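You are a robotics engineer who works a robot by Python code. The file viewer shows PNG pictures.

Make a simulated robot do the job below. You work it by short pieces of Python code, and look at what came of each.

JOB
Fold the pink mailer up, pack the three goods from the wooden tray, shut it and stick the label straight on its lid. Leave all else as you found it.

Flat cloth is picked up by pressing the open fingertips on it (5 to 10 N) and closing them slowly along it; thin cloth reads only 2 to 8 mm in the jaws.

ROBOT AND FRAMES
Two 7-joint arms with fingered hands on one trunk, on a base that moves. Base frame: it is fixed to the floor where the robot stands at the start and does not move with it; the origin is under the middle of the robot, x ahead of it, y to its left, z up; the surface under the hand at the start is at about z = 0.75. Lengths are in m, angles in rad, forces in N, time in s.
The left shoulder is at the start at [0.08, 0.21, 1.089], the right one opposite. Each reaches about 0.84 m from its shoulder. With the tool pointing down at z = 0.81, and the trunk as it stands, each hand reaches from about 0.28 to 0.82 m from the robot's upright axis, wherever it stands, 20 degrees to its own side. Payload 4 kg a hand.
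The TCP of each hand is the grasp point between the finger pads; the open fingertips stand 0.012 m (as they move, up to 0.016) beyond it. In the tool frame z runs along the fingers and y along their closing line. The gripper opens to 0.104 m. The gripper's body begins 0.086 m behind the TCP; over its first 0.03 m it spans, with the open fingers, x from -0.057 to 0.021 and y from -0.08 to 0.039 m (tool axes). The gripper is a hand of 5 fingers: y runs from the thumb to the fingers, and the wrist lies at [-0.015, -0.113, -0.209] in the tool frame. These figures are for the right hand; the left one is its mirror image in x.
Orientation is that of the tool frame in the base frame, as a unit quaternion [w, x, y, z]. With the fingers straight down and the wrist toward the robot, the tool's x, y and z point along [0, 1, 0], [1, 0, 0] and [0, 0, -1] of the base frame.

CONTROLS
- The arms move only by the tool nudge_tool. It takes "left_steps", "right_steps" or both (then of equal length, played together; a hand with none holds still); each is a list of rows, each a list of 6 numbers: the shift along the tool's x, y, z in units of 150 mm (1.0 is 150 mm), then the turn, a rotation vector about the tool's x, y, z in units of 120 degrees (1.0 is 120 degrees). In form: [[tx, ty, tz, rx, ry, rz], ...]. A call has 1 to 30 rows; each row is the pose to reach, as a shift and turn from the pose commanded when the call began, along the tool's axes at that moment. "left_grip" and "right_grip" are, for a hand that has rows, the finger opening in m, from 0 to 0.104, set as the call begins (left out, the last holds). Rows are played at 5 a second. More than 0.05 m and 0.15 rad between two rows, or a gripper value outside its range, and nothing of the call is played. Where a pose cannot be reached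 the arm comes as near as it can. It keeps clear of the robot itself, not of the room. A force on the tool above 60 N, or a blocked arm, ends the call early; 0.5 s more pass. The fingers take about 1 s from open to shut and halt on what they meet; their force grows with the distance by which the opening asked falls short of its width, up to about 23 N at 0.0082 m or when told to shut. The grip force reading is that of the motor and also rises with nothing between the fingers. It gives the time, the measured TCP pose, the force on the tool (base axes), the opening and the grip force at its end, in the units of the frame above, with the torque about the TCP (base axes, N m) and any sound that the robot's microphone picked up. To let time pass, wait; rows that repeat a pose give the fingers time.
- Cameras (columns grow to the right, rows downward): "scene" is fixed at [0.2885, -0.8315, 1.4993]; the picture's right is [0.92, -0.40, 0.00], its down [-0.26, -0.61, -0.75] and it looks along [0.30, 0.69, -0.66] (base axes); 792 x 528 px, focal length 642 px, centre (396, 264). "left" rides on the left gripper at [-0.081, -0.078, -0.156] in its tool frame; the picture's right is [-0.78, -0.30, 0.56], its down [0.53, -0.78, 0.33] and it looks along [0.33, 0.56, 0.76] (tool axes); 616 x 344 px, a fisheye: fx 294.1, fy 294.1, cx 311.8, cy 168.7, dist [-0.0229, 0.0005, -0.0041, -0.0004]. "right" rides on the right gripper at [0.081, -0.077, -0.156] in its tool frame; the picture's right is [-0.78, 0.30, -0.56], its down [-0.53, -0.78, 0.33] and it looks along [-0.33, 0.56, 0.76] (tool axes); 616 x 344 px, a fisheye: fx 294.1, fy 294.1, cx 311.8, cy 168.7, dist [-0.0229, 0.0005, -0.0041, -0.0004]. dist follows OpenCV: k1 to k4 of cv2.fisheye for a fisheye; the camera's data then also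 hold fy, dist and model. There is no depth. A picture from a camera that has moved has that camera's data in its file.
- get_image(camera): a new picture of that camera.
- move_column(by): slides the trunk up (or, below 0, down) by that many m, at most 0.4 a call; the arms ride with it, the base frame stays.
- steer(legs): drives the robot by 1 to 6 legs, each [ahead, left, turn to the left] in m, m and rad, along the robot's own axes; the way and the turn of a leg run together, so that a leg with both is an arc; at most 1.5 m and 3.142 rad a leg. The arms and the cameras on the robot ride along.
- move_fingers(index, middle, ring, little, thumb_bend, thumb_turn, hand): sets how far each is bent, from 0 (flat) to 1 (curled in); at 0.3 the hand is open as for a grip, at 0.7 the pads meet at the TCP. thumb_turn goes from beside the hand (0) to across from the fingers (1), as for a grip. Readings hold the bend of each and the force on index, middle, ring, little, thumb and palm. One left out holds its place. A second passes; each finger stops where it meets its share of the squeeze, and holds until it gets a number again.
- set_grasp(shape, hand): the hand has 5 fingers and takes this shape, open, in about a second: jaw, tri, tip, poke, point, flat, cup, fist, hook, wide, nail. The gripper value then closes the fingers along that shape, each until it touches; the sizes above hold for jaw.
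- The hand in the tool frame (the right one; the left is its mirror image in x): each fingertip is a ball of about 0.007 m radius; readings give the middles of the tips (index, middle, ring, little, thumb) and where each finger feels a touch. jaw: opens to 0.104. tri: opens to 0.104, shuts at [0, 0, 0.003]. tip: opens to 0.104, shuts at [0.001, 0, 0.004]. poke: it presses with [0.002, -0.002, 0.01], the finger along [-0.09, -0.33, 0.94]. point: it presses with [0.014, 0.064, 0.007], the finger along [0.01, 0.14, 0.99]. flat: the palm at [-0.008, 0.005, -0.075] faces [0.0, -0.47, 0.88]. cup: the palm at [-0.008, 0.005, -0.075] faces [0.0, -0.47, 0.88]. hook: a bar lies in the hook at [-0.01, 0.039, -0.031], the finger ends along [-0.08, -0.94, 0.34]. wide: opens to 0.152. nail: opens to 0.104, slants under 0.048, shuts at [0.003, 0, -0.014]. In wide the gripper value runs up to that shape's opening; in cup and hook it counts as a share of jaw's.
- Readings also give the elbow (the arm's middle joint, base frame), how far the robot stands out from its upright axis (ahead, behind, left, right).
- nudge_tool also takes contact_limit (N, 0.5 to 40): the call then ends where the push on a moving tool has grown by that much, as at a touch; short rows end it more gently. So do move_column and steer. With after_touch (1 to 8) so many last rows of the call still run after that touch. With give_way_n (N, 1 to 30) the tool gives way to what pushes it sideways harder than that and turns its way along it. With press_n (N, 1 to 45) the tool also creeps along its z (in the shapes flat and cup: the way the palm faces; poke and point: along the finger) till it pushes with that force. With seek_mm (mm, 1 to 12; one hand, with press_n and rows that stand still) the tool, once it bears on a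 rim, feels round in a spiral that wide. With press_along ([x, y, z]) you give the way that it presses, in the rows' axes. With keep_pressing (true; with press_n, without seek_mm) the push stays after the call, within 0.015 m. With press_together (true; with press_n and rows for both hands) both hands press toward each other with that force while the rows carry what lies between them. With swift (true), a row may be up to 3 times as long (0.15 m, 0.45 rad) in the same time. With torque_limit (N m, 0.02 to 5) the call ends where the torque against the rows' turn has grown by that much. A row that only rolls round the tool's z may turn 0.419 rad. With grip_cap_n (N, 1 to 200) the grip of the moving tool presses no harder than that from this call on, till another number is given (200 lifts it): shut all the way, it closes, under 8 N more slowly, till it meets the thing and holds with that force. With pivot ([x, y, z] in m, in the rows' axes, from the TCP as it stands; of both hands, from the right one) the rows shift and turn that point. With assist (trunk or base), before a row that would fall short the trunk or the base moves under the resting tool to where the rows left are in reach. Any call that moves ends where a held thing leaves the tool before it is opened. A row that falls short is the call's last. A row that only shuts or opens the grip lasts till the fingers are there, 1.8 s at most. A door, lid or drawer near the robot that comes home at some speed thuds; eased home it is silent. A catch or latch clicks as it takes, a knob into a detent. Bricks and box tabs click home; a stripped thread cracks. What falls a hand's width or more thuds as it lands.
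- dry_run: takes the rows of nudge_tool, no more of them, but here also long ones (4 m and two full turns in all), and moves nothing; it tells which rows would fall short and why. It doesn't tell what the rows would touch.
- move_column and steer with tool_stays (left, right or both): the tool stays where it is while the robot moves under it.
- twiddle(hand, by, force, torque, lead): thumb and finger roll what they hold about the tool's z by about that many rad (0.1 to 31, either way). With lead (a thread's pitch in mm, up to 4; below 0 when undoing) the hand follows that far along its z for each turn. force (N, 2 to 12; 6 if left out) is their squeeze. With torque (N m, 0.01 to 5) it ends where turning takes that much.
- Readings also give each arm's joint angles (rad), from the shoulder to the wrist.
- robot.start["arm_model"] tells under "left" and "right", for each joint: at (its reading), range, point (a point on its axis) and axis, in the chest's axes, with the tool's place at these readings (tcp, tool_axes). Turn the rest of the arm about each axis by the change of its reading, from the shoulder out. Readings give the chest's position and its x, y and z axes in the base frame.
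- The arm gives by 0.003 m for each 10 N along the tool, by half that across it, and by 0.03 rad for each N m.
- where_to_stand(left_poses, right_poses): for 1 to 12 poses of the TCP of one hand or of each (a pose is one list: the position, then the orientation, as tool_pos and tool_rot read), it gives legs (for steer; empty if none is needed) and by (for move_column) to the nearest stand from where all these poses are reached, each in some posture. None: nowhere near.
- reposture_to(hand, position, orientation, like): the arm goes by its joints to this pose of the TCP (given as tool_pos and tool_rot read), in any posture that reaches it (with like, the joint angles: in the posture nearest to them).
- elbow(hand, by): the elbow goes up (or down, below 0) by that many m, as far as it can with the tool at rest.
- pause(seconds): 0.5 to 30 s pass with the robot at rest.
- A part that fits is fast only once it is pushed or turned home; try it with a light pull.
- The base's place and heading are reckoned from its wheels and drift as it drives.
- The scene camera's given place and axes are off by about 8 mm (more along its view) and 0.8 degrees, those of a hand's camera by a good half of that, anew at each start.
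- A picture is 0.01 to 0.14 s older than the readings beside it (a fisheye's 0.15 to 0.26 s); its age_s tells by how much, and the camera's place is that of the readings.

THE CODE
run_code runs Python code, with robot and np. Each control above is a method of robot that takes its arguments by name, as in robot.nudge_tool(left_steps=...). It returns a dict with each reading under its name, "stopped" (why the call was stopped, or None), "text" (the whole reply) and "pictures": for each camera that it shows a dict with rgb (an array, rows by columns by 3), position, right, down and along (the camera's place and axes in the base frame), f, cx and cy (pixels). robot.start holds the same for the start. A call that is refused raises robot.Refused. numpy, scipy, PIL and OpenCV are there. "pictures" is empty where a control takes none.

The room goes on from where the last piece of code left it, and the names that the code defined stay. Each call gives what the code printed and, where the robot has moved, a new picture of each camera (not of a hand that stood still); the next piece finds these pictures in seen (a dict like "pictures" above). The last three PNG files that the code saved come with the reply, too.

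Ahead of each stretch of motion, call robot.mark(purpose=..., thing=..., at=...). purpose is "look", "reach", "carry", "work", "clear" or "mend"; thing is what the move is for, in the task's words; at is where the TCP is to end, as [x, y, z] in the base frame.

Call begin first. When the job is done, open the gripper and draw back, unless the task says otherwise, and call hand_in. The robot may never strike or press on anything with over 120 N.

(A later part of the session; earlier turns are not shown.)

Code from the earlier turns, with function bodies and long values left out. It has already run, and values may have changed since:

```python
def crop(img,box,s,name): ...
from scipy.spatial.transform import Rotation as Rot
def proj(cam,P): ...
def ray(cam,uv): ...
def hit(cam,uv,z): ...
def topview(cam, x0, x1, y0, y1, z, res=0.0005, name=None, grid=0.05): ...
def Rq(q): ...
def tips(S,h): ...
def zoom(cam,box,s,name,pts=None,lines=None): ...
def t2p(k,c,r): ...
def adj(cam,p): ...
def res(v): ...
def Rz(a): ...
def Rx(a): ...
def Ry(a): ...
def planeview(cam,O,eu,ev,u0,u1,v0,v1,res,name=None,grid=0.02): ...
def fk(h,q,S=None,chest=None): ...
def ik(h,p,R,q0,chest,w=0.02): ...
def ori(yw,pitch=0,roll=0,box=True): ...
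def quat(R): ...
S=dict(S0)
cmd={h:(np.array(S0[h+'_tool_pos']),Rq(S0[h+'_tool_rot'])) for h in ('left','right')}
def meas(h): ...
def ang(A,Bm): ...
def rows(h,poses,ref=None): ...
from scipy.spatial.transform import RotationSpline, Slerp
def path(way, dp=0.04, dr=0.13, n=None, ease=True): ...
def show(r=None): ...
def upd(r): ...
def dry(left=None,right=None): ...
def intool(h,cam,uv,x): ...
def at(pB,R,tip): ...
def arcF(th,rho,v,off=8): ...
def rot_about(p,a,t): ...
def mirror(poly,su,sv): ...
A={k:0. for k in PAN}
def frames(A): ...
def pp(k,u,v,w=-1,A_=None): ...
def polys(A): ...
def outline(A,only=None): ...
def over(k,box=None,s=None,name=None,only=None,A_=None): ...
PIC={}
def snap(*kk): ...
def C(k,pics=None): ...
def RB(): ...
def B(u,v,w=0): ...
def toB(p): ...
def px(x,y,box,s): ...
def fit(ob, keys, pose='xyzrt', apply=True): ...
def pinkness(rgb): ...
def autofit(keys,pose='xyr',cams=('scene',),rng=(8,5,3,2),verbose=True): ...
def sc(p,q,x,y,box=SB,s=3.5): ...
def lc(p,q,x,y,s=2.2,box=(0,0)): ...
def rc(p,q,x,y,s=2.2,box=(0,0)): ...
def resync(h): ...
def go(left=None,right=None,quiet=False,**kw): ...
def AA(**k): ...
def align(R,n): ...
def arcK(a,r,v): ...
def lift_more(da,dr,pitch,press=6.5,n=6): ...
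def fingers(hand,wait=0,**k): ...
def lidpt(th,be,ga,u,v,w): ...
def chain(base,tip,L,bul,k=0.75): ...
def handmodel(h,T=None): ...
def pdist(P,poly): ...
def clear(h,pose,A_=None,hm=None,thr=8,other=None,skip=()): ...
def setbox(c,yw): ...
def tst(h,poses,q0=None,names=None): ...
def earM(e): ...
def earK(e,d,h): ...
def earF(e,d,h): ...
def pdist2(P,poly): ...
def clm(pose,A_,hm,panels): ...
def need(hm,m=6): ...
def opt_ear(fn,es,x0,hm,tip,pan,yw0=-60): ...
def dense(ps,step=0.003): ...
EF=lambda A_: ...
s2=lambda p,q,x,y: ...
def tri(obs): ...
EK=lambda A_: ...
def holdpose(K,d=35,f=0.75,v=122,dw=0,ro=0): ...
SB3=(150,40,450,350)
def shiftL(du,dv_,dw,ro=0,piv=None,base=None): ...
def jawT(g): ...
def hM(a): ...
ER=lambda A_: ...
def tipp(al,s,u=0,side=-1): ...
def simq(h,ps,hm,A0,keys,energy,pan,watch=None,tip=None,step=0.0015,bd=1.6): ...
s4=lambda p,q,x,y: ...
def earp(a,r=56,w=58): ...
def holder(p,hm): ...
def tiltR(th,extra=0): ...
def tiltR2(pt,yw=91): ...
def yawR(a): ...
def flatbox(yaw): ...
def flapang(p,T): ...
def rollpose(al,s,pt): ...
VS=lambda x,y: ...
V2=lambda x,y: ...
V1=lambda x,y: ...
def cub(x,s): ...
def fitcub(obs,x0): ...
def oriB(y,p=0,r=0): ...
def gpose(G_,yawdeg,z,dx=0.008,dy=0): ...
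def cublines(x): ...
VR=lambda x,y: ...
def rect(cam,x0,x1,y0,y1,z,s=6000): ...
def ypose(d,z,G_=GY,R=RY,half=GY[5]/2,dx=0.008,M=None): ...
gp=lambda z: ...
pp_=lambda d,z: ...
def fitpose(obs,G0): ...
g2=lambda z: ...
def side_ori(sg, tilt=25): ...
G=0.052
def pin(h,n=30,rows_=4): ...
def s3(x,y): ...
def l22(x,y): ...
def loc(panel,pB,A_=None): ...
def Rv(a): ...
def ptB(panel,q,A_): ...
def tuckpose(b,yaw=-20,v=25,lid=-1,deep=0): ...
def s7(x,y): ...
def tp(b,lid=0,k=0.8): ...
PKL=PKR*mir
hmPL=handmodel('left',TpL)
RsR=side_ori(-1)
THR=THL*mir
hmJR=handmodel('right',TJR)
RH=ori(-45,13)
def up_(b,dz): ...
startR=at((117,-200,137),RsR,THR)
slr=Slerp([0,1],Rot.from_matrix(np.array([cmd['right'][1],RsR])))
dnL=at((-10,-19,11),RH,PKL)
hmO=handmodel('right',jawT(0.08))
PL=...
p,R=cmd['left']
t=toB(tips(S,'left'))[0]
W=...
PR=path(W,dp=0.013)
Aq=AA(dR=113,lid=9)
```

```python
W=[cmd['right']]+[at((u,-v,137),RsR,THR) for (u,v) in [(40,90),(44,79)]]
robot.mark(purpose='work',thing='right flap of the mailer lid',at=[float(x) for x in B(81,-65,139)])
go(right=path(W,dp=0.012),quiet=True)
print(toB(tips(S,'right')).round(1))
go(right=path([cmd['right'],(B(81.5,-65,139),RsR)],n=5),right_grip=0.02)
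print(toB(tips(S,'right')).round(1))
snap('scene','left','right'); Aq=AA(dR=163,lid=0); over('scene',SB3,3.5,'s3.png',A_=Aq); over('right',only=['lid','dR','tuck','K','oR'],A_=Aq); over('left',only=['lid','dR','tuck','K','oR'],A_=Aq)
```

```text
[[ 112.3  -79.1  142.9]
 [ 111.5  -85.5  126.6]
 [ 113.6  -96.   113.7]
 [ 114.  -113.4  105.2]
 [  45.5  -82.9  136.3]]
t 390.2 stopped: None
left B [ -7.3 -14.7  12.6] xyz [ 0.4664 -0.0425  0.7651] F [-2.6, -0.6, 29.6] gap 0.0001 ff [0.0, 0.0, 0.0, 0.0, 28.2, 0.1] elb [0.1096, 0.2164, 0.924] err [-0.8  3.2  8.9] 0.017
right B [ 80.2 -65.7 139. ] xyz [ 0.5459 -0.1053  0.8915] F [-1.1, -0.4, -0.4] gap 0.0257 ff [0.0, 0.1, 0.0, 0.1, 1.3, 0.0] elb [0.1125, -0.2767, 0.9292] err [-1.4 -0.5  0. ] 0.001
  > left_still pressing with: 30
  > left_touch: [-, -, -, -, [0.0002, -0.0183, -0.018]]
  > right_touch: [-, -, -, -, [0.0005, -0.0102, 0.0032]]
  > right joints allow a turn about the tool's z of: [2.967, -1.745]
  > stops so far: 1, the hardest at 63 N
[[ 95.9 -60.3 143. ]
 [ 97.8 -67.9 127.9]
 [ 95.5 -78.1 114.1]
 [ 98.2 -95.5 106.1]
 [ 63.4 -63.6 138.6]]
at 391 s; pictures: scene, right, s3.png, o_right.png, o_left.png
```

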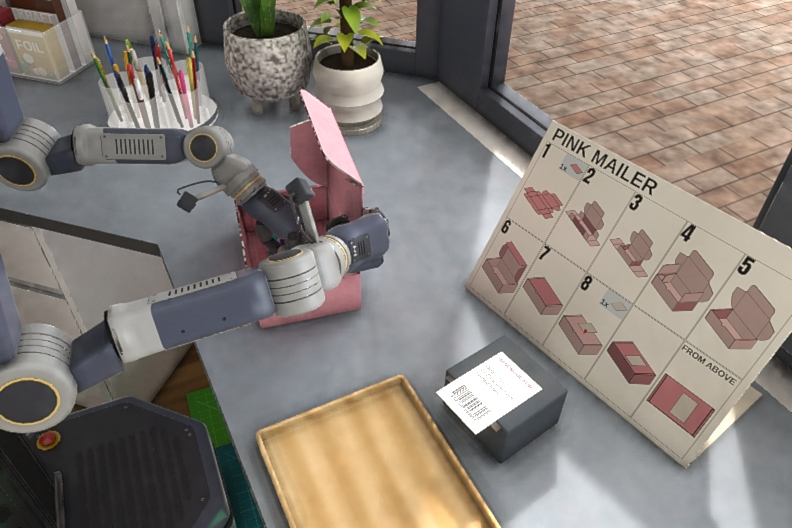

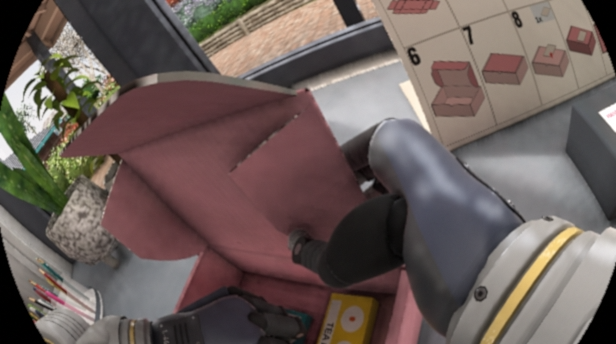

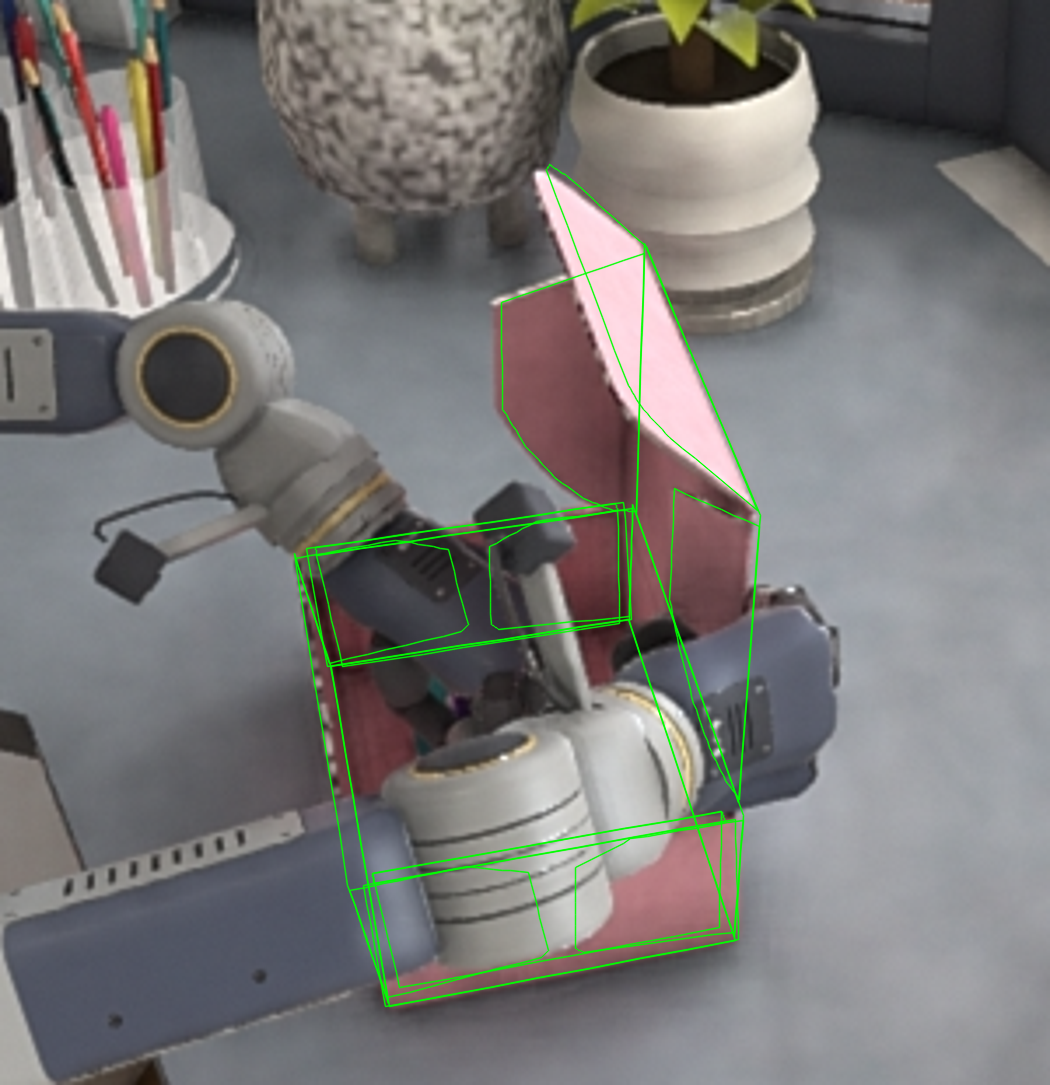

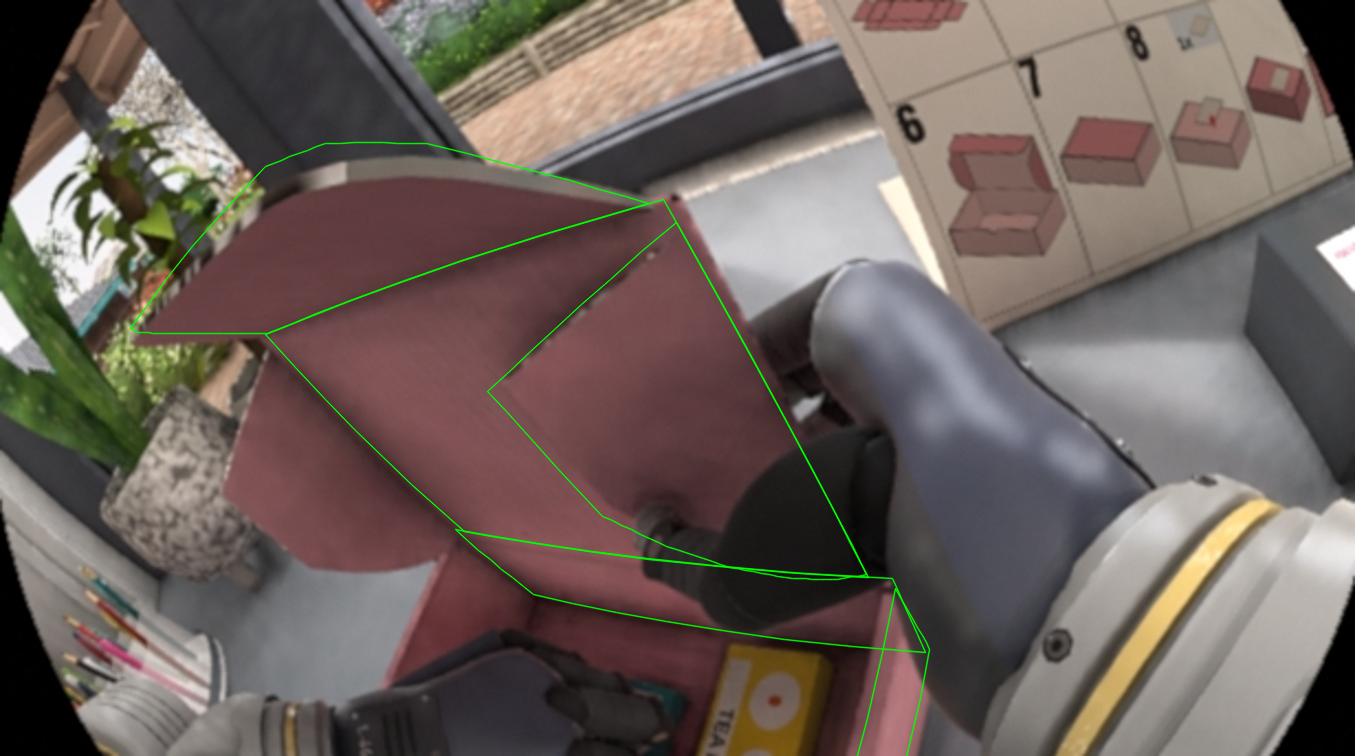

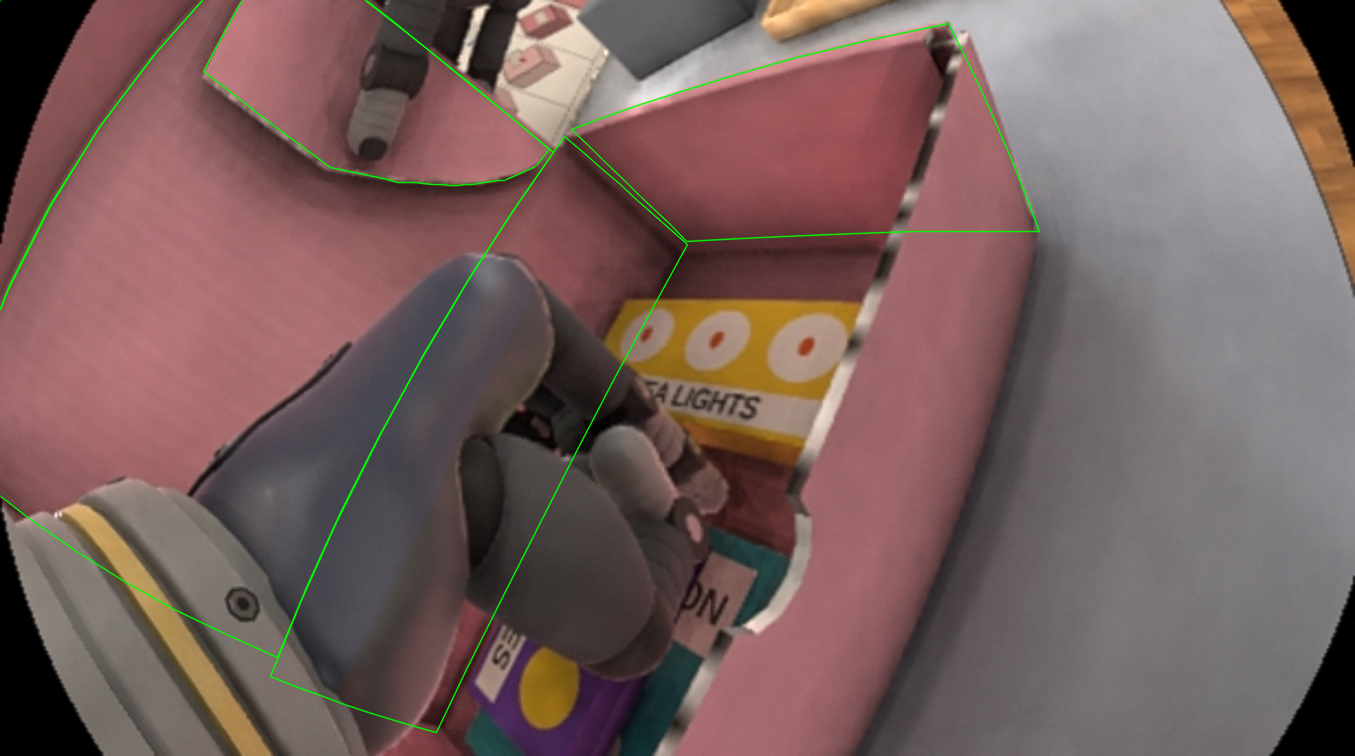

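```python
A.update(dR=163,lid=0,tuck=47)
GC=0.062; TC=jawT(GC); hmC=handmodel('right',TC); print(TC)
def AP(phi,beta,**k): return AA(lid=phi+90-A['K'],tuck=beta,dR=88,dL=88,**k)
def closer(phi,beta,r,pitch,roll,v,off=0):
    A_=AP(phi,beta); c=ptB('tuck',(307.5+r,v,-1-9-off),A_)
    return at(c,ori(0,pitch,roll),TC[4]),A_
CL=[(-4,47,55,-30),(3,62,54,-30),(10,80,50,-27),(30,83,49,-10),(50,85,48,7),(58,98,46,14),(70,98,45,26)]
for roll in (20,35,50):
    print('roll',roll); ps=[]
    for phi,b,r,pit in CL:
        p,A_=closer(phi,b,r,pit,roll,-10); ps.append(p)
        print('  ',phi,b,toB(p[0]).round(0),clear('right',p,A_,hmC,thr=12))
    tst('right',ps)
```

```text
[[ 0.006       0.038       0.00532988]
 [-0.011       0.038       0.00592604]
 [-0.02759615  0.039       0.00192604]
 [-0.04259615  0.03801923 -0.01424704]
 [ 0.         -0.039       0.00432988]]
roll 20
   -4 47 [100. -11. 257.] th2/tuck:0
   3 62 [ 67. -11. 242.] th2/tuck:0 ring2/lid:10 mid2/lid:10
   10 80 [ 45. -11. 220.] th2/tuck:0 ring2/lid:2 mid2/lid:3 idx2/lid:6 lit2/lid:8
   30 83 [ -1. -11. 193.] ring2/lid:0 th2/tuck:0 mid2/lid:0 idx2/lid:4 lit2/lid:5
   50 85 [-35. -11. 154.] ring2/lid:-3 mid2/lid:-2 th2/tuck:0 idx2/lid:2 lit2/lid:3
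   58 98 [-35. -11. 130.] ring2/lid:-4 mid2/lid:-3 th2/tuck:0 idx2/lid:1 lit2/lid:3 ring1/lid:12
   70 98 [-44. -11. 105.] ring2/lid:-3 mid2/lid:-2 th2/tuck:0 idx2/lid:2 lit2/lid:4 th2/F:5
right 0 [ 0.573 -0.054  1.01 ] err 0.0000 0.000 [ 0.31  1.26 -0.98  1.12  1.1  -1.63  0.97] elb [ 0.34 -0.31  1.12] wr [ 0.56 -0.14  1.23]
right 1 [ 0.541 -0.05   0.995] err 0.0000 0.000 [ 0.37  1.18 -1.01  1.29  1.08 -1.64  1.05] elb [ 0.33 -0.32  1.1 ] wr [ 0.53 -0.13  1.22]
right 2 [ 0.518 -0.047  0.972] err 0.0000 0.000 [ 0.42  1.09 -1.06  1.45  1.   -1.61  1.11] elb [ 0.31 -0.33  1.07] wr [ 0.49 -0.13  1.19]
right 3 [ 0.473 -0.04   0.946] err 0.0000 0.000 [ 0.59  0.89 -1.28  1.86  0.62 -1.5   1.26] elb [ 0.26 -0.35  1.03] wr [ 0.38 -0.11  1.15]
right 4 [ 0.44  -0.035  0.906] err 0.0000 0.000 [ 0.83  0.74 -1.76  2.05  0.07 -1.31  1.45] elb [ 0.2  -0.37  1.  ] wr [ 0.29 -0.1   1.08]
right 5 [ 0.439 -0.035  0.883] err 0.0000 0.000 [ 0.93  0.71 -1.97  2.01 -0.2  -1.2   1.57] elb [ 0.18 -0.38  1.  ] wr [ 0.27 -0.1   1.04]
right 6 [ 0.431 -0.034  0.858] err 0.0000 0.000 [ 0.98  0.7  -2.26  1.93 -0.64 -1.17  1.86] elb [ 0.18 -0.39  1.  ] wr [ 0.23 -0.09  0.98]
roll 35
   -4 47 [100. -12. 257.] th2/tuck:0
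   3 62 [ 67. -12. 242.] th2/tuck:0 ring2/lid:6 lit2/lid:8 mid2/lid:9
   10 80 [ 44. -12. 219.] ring2/lid:-2 th2/tuck:0 lit2/lid:0 mid2/lid:1 idx2/lid:7 ring1/lid:12
   30 83 [ -1. -12. 193.] ring2/lid:-5 lit2/lid:-2 mid2/lid:-1 th2/tuck:0 idx2/lid:5 ring1/lid:9 lit1/lid:11
   50 85 [-35. -12. 153.] ring2/lid:-7 lit2/lid:-5 mid2/lid:-4 th2/tuck:0 idx2/lid:3 ring1/lid:7 lit1/lid:8 mid1/lid:10
   58 98 [-35. -12. 130.] ring2/lid:-8 lit2/lid:-6 mid2/lid:-5 th2/tuck:0 idx2/lid:2 ring1/lid:6 palm/lid:7 palm/tuck:7 lit1/lid:8 mid1/lid:9
   70 98 [-44. -12. 105.] ring2/lid:-7 lit2/lid:-5 mid2/lid:-4 th2/tuck:0 idx2/lid:3 th2/F:5 ring1/lid:7 palm/lid:8 palm/tuck:8 lit1/lid:9 mid1/lid:10
right 0 [ 0.573 -0.055  1.009] err 0.0000 0.000 [ 0.43  1.12 -0.92  1.26  1.13 -1.5   1.06] elb [ 0.31 -0.34  1.08] wr [ 0.54 -0.18  1.21]
right 1 [ 0.54  -0.051  0.994] err 0.0000 0.000 [ 0.49  1.04 -0.96  1.42  1.09 -1.51  1.13] elb [ 0.29 -0.34  1.06] wr [ 0.51 -0.18  1.19]
right 2 [ 0.518 -0.048  0.972] err 0.0000 0.000 [ 0.56  0.93 -1.02  1.55  1.01 -1.47  1.15] elb [ 0.27 -0.35  1.03] wr [ 0.47 -0.17  1.17]
right 3 [ 0.473 -0.041  0.945] err 0.0000 0.000 [ 0.78  0.65 -1.25  1.91  0.61 -1.32  1.14] elb [ 0.19 -0.35  0.98] wr [ 0.37 -0.16  1.13]
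right 4 [ 0.44  -0.036  0.906] err 0.0000 0.000 [ 0.7  -0.17 -0.89  2.05  0.17 -1.03  0.42] elb [ 0.02 -0.18  0.93] wr [ 0.29 -0.15  1.05]
right 5 [ 0.439 -0.036  0.882] err 0.0000 0.000 [ 0.62 -0.32 -0.74  2.    0.23 -0.77  0.18] elb [-0.02 -0.16  0.94] wr [ 0.27 -0.15  1.01]
right 6 [ 0.431 -0.035  0.857] err 0.0000 0.000 [ 0.29 -0.42 -0.45  1.89  0.5  -0.35 -0.14] elb [-0.06 -0.18  0.95] wr [ 0.24 -0.14  0.95]
roll 50
   -4 47 [100. -13. 256.] th2/tuck:0 th1/tuck:11
   3 62 [ 67. -13. 241.] th2/tuck:0 lit2/lid:2 ring2/lid:3 mid2/lid:8 palm/lid:11 palm/tuck:11 lit0/lid:12 lit0/tuck:12
   10 80 [ 44. -13. 219.] lit2/lid:-7 ring2/lid:-5 palm/lid:-5 palm/tuck:-5 th2/tuck:0 mid2/lid:0 palm/dR:0 lit0/lid:4 lit1/lid:5 ring1/lid:7 idx2/lid:8 lit0/tuck:9 mid1/lid:12
   30 83 [ -2. -13. 192.] palm/lid:-9 palm/tuck:-9 ring2/lid:-8 lit2/lid:-7 palm/dR:-5 mid2/lid:-3 th2/tuck:0 lit1/lid:2 lit0/lid:3 ring1/lid:4 idx2/lid:6 mid1/lid:9
   50 85 [-34. -13. 153.] palm/lid:-11 palm/tuck:-11 palm/dR:-8 ring2/lid:-8 lit2/lid:-7 mid2/lid:-5 lit1/lid:-1 th2/tuck:0 ring1/lid:1 lit0/lid:1 idx2/lid:4 mid1/lid:7 ring0/lid:11
   58 98 [-35. -13. 129.] palm/lid:-13 palm/dR:-10 palm/tuck:-10 lit2/lid:-8 ring2/lid:-7 mid2/lid:-6 lit1/lid:-2 ring1/lid:0 th2/tuck:0 lit0/lid:1 idx2/lid:3 mid1/lid:6 ring0/lid:10
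   70 98 [-43. -13. 104.] palm/lid:-13 palm/tuck:-10 palm/dR:-9 ring2/lid:-8 lit2/lid:-7 mid2/lid:-5 lit1/lid:-1 th2/tuck:0 ring1/lid:1 lit0/lid:2 idx2/lid:4 th2/F:5 mid1/lid:7 th1/F:10 ring0/lid:11
right 0 [ 0.572 -0.056  1.009] err 0.0000 0.000 [ 0.54  0.96 -0.88  1.38  1.15 -1.36  1.13] elb [ 0.27 -0.35  1.04] wr [ 0.51 -0.22  1.17]
right 1 [ 0.54  -0.052  0.993] err 0.0000 0.000 [ 0.6   0.86 -0.92  1.52  1.09 -1.37  1.17] elb [ 0.25 -0.35  1.02] wr [ 0.48 -0.21  1.16]
right 2 [ 0.518 -0.048  0.971] err 0.0000 0.000 [ 0.67  0.74 -0.98  1.63  1.   -1.33  1.15] elb [ 0.22 -0.34  0.99] wr [ 0.45 -0.21  1.13]
right 3 [ 0.472 -0.042  0.944] err 0.0000 0.000 [ 0.92  0.33 -1.14  1.92  0.67 -1.18  0.89] elb [ 0.12 -0.29  0.93] wr [ 0.36 -0.2   1.09]
right 4 [ 0.44  -0.037  0.905] err 0.0000 0.000 [ 0.81 -0.28 -0.75  1.98  0.62 -0.96  0.09] elb [ 0.   -0.15  0.93] wr [ 0.29 -0.19  1.01]
right 5 [ 0.439 -0.037  0.882] err 0.0000 0.000 [ 0.76 -0.36 -0.65  1.9   0.81 -0.81 -0.24] elb [-0.02 -0.14  0.94] wr [ 0.28 -0.19  0.97]
right 6 [ 0.431 -0.036  0.857] err 0.0000 0.000 [ 0.77 -0.47 -0.55  1.77  1.25 -0.73 -0.87] elb [-0.04 -0.11  0.96] wr [ 0.25 -0.18  0.92]
at 391 s; pictures: none, as the robot has not moved
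```

```python
from scipy.optimize import brentq
GC=0.072; TC=jawT(GC); hmC=handmodel('right',TC)
CY,CR,CV=8,22,-10
def closer(phi,beta,r,guard=0,off=0,pmin=-33):
    A_=AP(phi,beta); c=ptB('tuck',(307.5+r,CV,-1-9-off),A_)
    def g(pit):
        p,R=at(c,ori(CY,pit,CR),TC[4]); return (-loc('lid',toB(p+TC[:4]@R.T),A_)[:,2]-2-7).min()-guard
    try: pit=brentq(g,phi-85,phi-10)
    except ValueError: pit=pmin
    pit=max(pit,pmin)
    return at(c,ori(CY,pit,CR),TC[4]),A_,pit
CL=[(-4,47,55,0),(3,62,54,0),(10,80,50,4),(30,83,49,2),(50,85,48,0),(58,98,46,0),(70,98,45,0)]
ps=[]
hold=meas('left'); hmL=handmodel('left')
for yaw,pit in ((-85,15),): stop=at((93,50,58),ori(yaw,pit),PKL)
for phi,b,r,gd in CL:
    p,A_,pit=closer(phi,b,r,gd); ps.append(p)
    oth=hold if phi<=10 else stop
    print('  ',phi,b,round(pit),toB(p[0]).round(0),clear('right',p,A_,hmC,thr=12,other=(hmL,oth)),'|L',clear('left',oth,A_,hmL,thr=20,skip=('base','eFL','eKL')))
tst('right',ps); tst('left',[at((115,175,75),ori(-75,15),PKL),stop])
print(holder(at((115,175,75),ori(-75,15),PKL),hmL))
```

```text
-4 47 -33 [103.  -6. 252.] th2/tuck:0 |L 
   3 62 -33 [ 70.  -6. 237.] th2/tuck:0 |L 
   10 80 -33 [ 47.  -6. 213.] th2/tuck:0 mid2/lid:5 ring2/lid:6 idx2/lid:7 |L 
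   30 83 -15 [  3.  -5. 188.] th2/tuck:0 mid2/lid:2 ring2/lid:3 idx2/lid:5 lit2/lid:11 |L th1/lid:-8 th1/K:-6 th2/lid:-5 th0/lid:-1 idx1/lid:-1 idx1/K:-1 idx2/K:0 th2/K:0 idx2/lid:0 th0/dL:1 th1/dL:3 idx0/lid:7 th0/K:11 idx0/K:14 th0/sL:14 th0/iL:14 th1/sL:14 th1/iL:14 mid1/lid:16 th0/oL:16 mid1/K:17 mid2/lid:18 th1/oL:18 mid2/K:19
   50 85 3 [-29.  -5. 151.] th2/tuck:0 mid2/lid:0 ring2/lid:0 idx2/lid:4 lit2/lid:9 |L th1/lid:-7 th1/K:-6 th2/lid:-2 idx1/lid:-1 idx1/K:-1 idx2/K:0 th2/K:0 idx2/lid:0 th0/lid:5 th0/dL:7 th1/dL:7 th0/K:11 idx0/lid:12 idx0/K:14 th0/sL:14 th0/iL:14 th1/sL:14 th1/iL:14 th0/oL:16 mid1/K:17 mid1/lid:17 th1/oL:18 mid2/K:19 mid2/lid:19
   58 98 10 [-30.  -6. 129.] th2/tuck:0 mid2/lid:0 ring2/lid:0 idx2/lid:4 lit2/lid:8 |L th1/lid:-6 th1/K:-6 th2/lid:-1 idx1/K:-1 idx1/lid:-1 idx2/K:0 th2/K:0 idx2/lid:0 th0/lid:7 th1/dL:8 th0/dL:8 th0/K:11 idx0/lid:13 idx0/K:14 th0/sL:14 th0/iL:14 th1/sL:14 th1/iL:14 th0/oL:16 mid1/K:17 mid1/lid:17 th1/oL:18 mid2/K:19 mid2/lid:19
   70 98 22 [-38.  -6. 104.] th2/tuck:0 ring2/lid:0 mid2/lid:0 th2/F:5 idx2/lid:5 lit2/lid:7 |L th1/lid:-6 th1/K:-6 idx1/lid:-1 idx1/K:-1 th2/lid:-1 idx2/K:0 th2/K:0 idx2/lid:0 th0/lid:10 th1/dL:10 th0/dL:11 th0/K:11 idx0/lid:14 idx0/K:14 th0/sL:14 th0/iL:14 th1/sL:14 th1/iL:14 th0/oL:16 mid1/K:17 mid1/lid:17 th1/oL:18 mid2/lid:19 mid2/K:19
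right 0 [ 0.577 -0.049  1.005] err 0.0000 0.000 [ 0.26  1.29 -0.98  0.97  1.19 -1.62  0.79] elb [ 0.35 -0.3   1.13] wr [ 0.58 -0.14  1.22]
right 1 [ 0.544 -0.045  0.99 ] err 0.0000 0.000 [ 0.33  1.21 -1.01  1.16  1.17 -1.63  0.89] elb [ 0.33 -0.32  1.1 ] wr [ 0.55 -0.14  1.21]
right 2 [ 0.521 -0.042  0.966] err 0.0000 0.000 [ 0.37  1.13 -1.04  1.27  1.13 -1.61  0.93] elb [ 0.32 -0.32  1.08] wr [ 0.53 -0.13  1.19]
right 3 [ 0.478 -0.035  0.94 ] err 0.0000 0.000 [ 0.57  0.9  -1.21  1.74  0.79 -1.46  1.06] elb [ 0.26 -0.35  1.03] wr [ 0.42 -0.13  1.15]
right 4 [ 0.446 -0.03   0.903] err 0.0000 0.000 [ 0.88  0.67 -1.62  1.99  0.29 -1.2   1.14] elb [ 0.18 -0.37  0.98] wr [ 0.32 -0.12  1.09]
right 5 [ 0.446 -0.03   0.881] err 0.0000 0.000 [ 1.05  0.61 -1.87  1.98  0.04 -1.01  1.21] elb [ 0.15 -0.37  0.98] wr [ 0.3  -0.12  1.05]
right 6 [ 0.437 -0.03   0.857] err 0.0000 0.000 [ 1.27  0.59 -2.22  1.93 -0.44 -0.8   1.48] elb [ 0.11 -0.38  0.98] wr [ 0.26 -0.12  0.99]
left 0 [0.616 0.13  0.83 ] err 0.0001 0.001 [ 0.18  1.   -0.12  0.38  1.02 -1.46 -1.73] elb [0.32 0.26 1.04] wr [0.61 0.29 1.  ]
left 1 [0.577 0.009 0.813] err 0.0000 0.000 [-0.04  0.92 -0.14  0.47  1.04 -1.42 -1.69] elb [0.3  0.2  1.02] wr [0.6  0.17 0.99]
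212
at 391 s; pictures: none, as the robot has not moved
```

```python
CV=0
hov,_,_=closer(-4.3,47,55,off=8)
slc=Slerp([0,1],Rot.from_matrix(np.array([RsR,hov[1]])))
TH=TC[4]
W=[cmd['right']]+[at((u,-v,137),RsR,TH) for (u,v) in [(46,74),(39,100),(39,128)]]+[at((45,-155,160),slc(0.1).as_matrix(),TH),at((62,-160,245),slc(0.5).as_matrix(),TH),at((76,-95,298),slc(0.85).as_matrix(),TH),at((76,-25,291),hov[1],TH),hov]
PR=path(W,dp=0.028)
Aq=AP(-4.3,47)
for q in PR: print(toB(q[0]+q[1]@TH).round(0),clear('right',q,Aq,hmC,thr=14,other=(hmL,hold)))
dry(None,PR)
dry(None,[W[4],W[5],W[6],hov]+[closer(*c)[0] for c in CL])
```

```text
[ 45. -70. 137.] th1/dR:-13 th0/dR:-7
[ 41. -92. 137.] th1/dR:-11 th2/dR:-6
[  38. -120.  137.] th2/dR:-3
[  42. -146.  147.] 
[  47. -156.  171.] 
[  51. -159.  200.] 
[  58. -160.  229.] 
[  64. -158.  253.] 
[  70. -140.  276.] 
[  74. -112.  293.] 
[ 77. -85. 298.] 
[ 77. -58. 296.] 
[ 77. -31. 292.] 
[ 73.  -9. 284.] th2/tuck:13
[ 71.   0. 279.] th2/tuck:8
every row is in reach
right fingertips at the last pose, as now bent (base frame): [[0.596, -0.035, 1.003], [0.594, -0.051, 0.997], [0.591, -0.068, 0.995], [0.595, -0.086, 0.998], [0.578, -0.04, 1.015]]
every row is in reach
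right fingertips at the last pose, as now bent (base frame): [[0.451, -0.014, 0.86], [0.454, -0.03, 0.854], [0.454, -0.047, 0.851], [0.454, -0.065, 0.856], [0.43, -0.02, 0.852]]
at 391 s; pictures: scene
```

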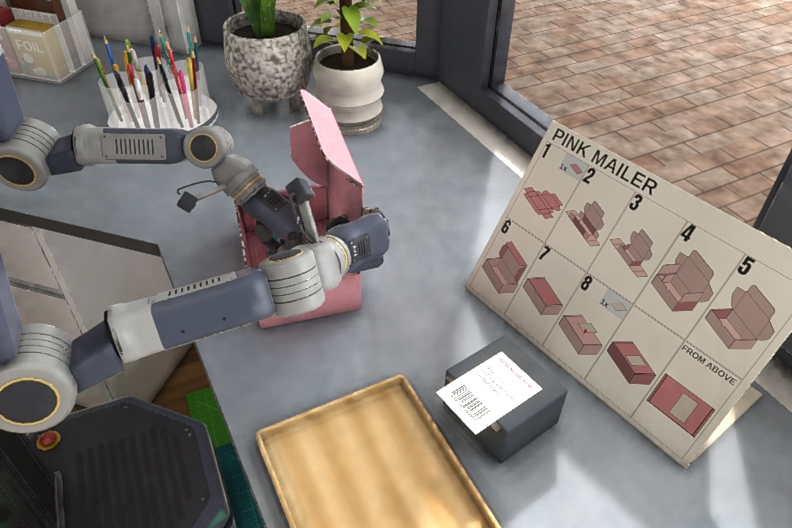

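```python
robot.mark(purpose='reach',thing='tuck flap of the mailer lid',at=[float(x) for x in hov[0]])
go(right=path(W,dp=0.026),right_grip=GC)
print(toB(tips(S,'right')).round(1),S['right_fingertips'])
A.update(dR=88,lid=0,tuck=47)
snap('scene','left','right'); over('scene',SB3,3.5,'s3.png'); over('right',only=['lid','dR','dL','tuck','F']); over('left',only=['lid','dR','tuck','K','oR'])
```

```text
t 395.1 stopped: None
left B [ -6.7 -15.6  13.6] xyz [ 0.4669 -0.0435  0.7661] F [-3.8, -0.6, 29.5] gap 0.0001 ff [0.1, 0.1, 0.1, 0.1, 29.1, 0.0] elb [0.1136, 0.2173, 0.9221] err [-0.3  2.2  9.9] 0.02
right B [111.3   3.  254.9] xyz [ 0.5863 -0.0416  1.0074] F [-0.4, -0.2, -0.1] gap 0.0742 ff [0.1, 0.0, 0.0, 0.1, 0.0, 0.0] elb [0.3556, -0.2912, 1.1354] err [0. 0. 0.] 0.003
  > left_still pressing with: 30
  > left_touch: [-, -, -, -, [0.0006, -0.0193, -0.0192]]
  > right joints allow a turn about the tool's z of: [1.047, -1.396]
  > stops so far: 1, the hardest at 63 N
[[144.9  15.1 231. ]
 [144.5  -1.5 225.4]
 [144.9 -18.6 222.6]
 [152.7 -35.6 227.2]
 [ 73.5  -2.9 276.1]] [[0.0063, 0.0424, 0.0035], [-0.0112, 0.0431, 0.0031], [-0.0282, 0.043, 0.0], [-0.0423, 0.0449, -0.013], [-0.0016, -0.0436, 0.0027]]
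at 395 s; pictures: scene, right, s3.png, o_right.png, o_left.png
```

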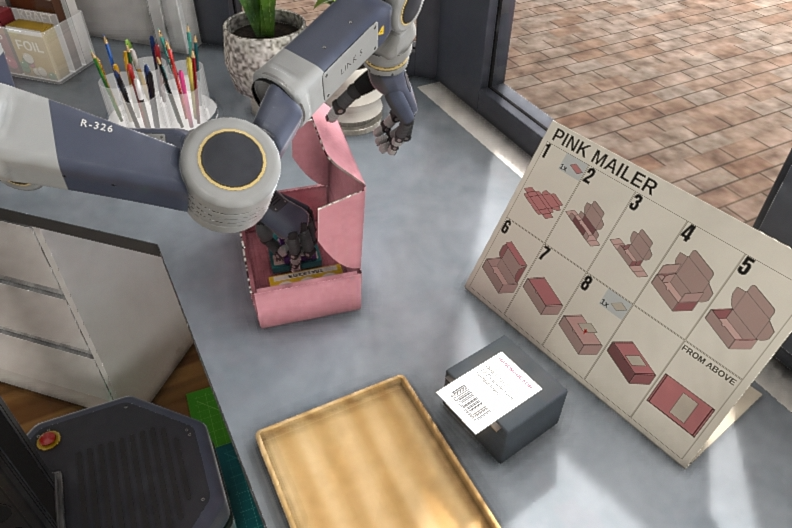

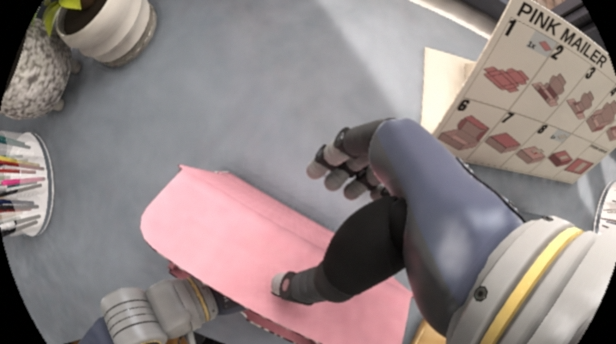

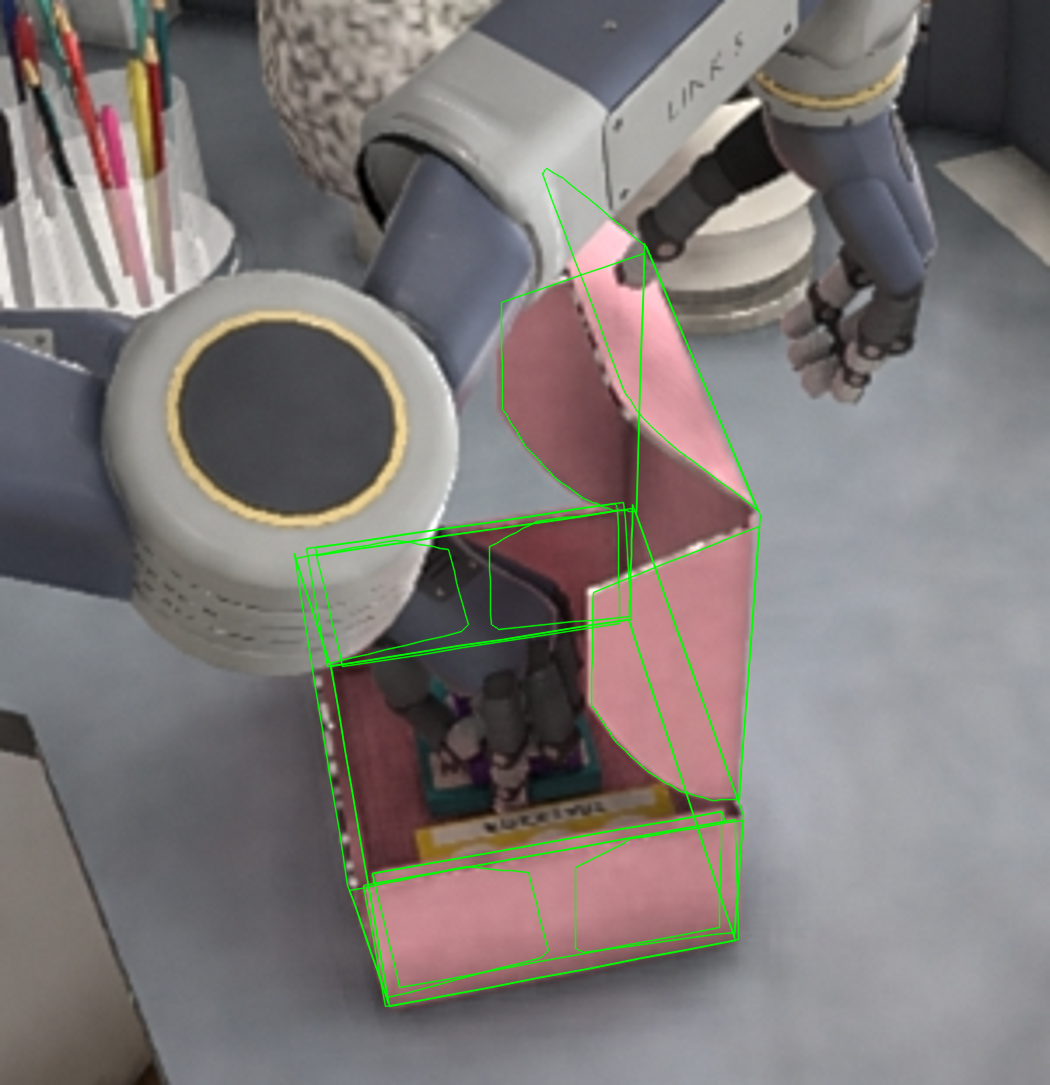

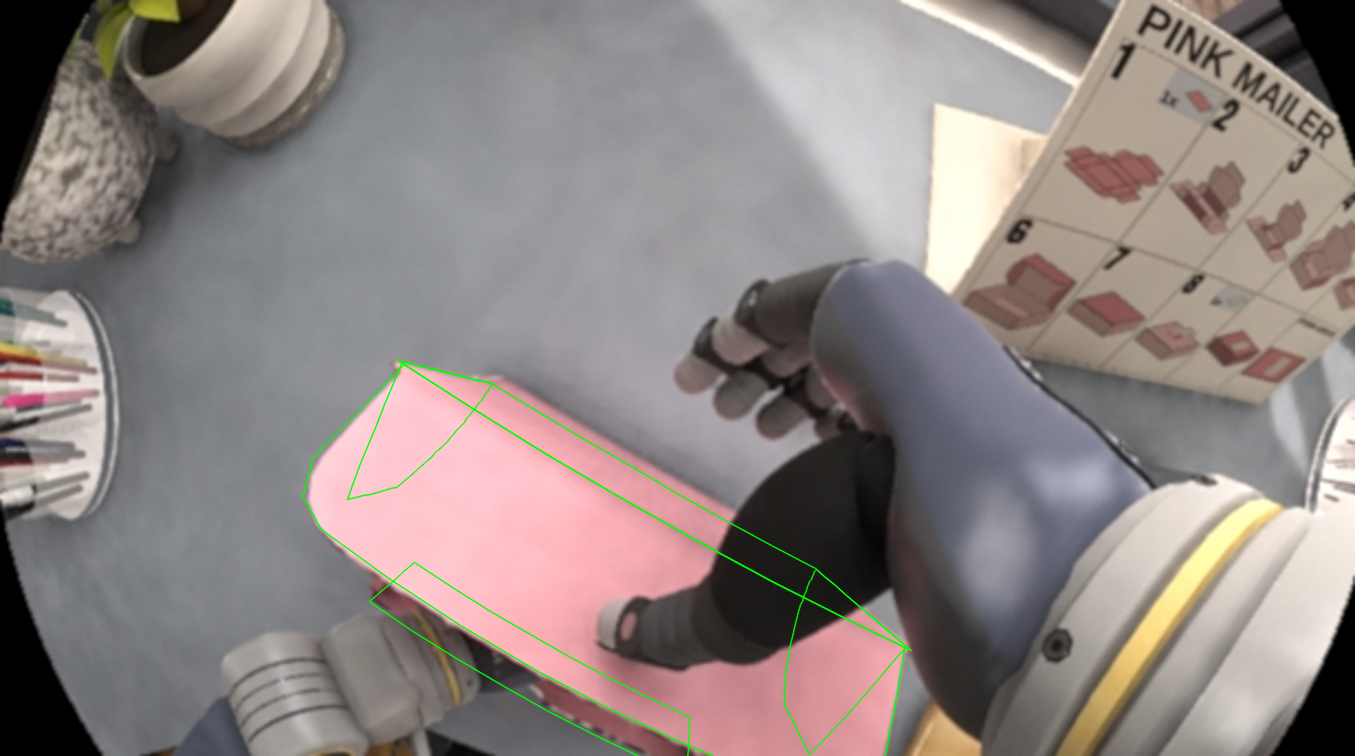

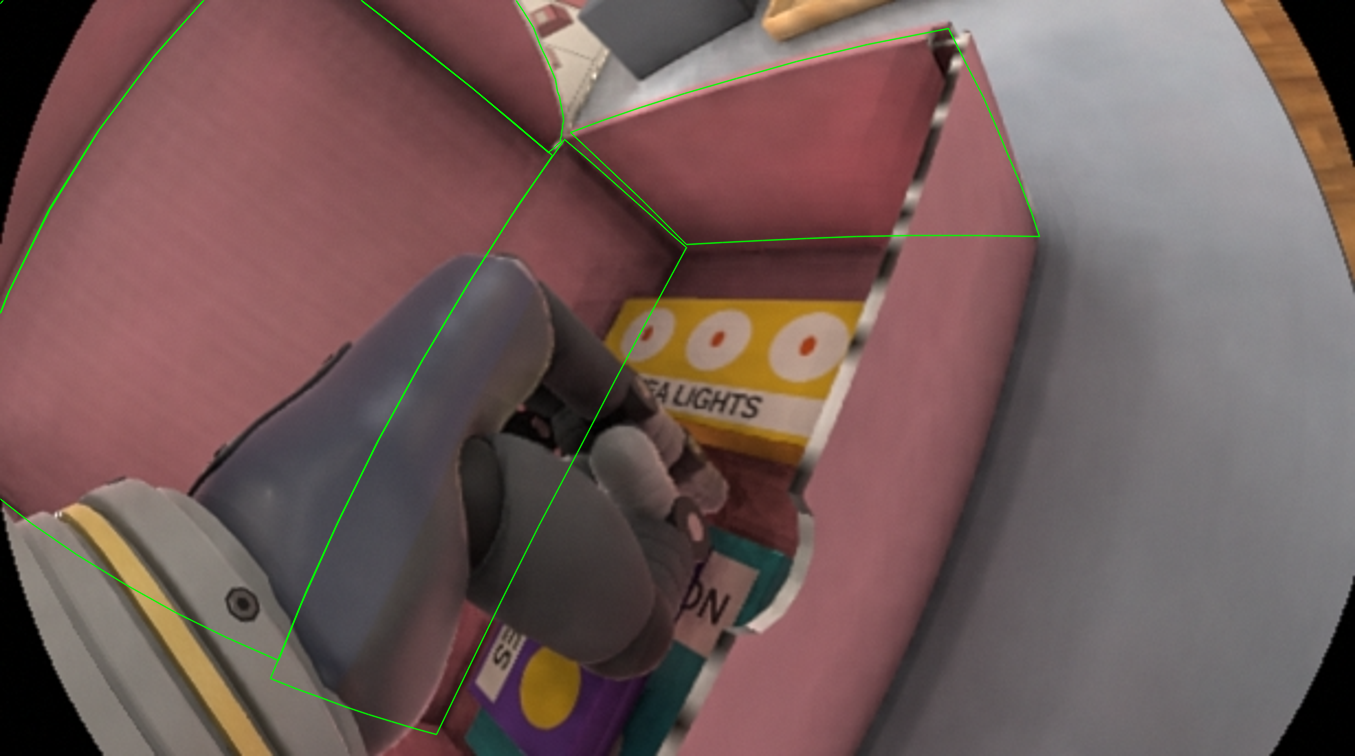

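```python
TC=np.array(S['right_fingertips']); hmC=handmodel('right',TC); TH=TC[4]
W=[cmd['right']]+[closer(*c)[0] for c in [(-4.3,47,56,0),(-1,55,55,0),(2,63,54,0),(5,72,53,3),(8,81,51,4)]]
PR=path(W,dp=0.012)
robot.mark(purpose='work',thing='shut the mailer lid',at=[float(x) for x in PR[-1][0]])
go(right=PR)
print(toB(tips(S,'right')).round(1))
Aq=AP(8,81)
snap('scene','left','right'); over('scene',SB3,3.5,'s3.png',A_=Aq); over('right',only=['lid','dR','dL','tuck','F'],A_=Aq)
```

```text
t 397.0 stopped: None
left B [ -6.5 -16.   14. ] xyz [ 0.467  -0.0439  0.7665] F [-2.8, -0.8, 30.1] gap 0.0001 ff [0.1, 0.0, 0.0, 0.1, 28.9, 0.1] elb [0.1118, 0.2194, 0.9197] err [-0.2  1.8 10.3] 0.017
right B [ 50.3   6.7 217.5] xyz [ 0.5265 -0.0294  0.97  ] F [0.5, -1.0, 2.3] gap 0.0724 ff [0.0, 0.0, 0.1, 0.0, 2.5, 0.0] elb [0.328, -0.3191, 1.0896] err [0.1 0.9 3. ] 0.004
  > left_still pressing with: 30
  > left_touch: [-, -, -, -, [-0.0001, -0.0194, -0.0192]]
  > right_touch: [-, -, -, -, [-0.0016, -0.0425, 0.0086]]
  > right joints allow a turn about the tool's z of: [1.396, -1.92]
  > stops so far: 1, the hardest at 63 N
[[ 84.   18.8 193.7]
 [ 83.6   2.2 188.1]
 [ 84.1 -14.8 185.2]
 [ 91.8 -31.8 189.8]
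 [ 11.2   3.  240.2]]
at 397 s; pictures: scene, right, s3.png, o_right.png
```

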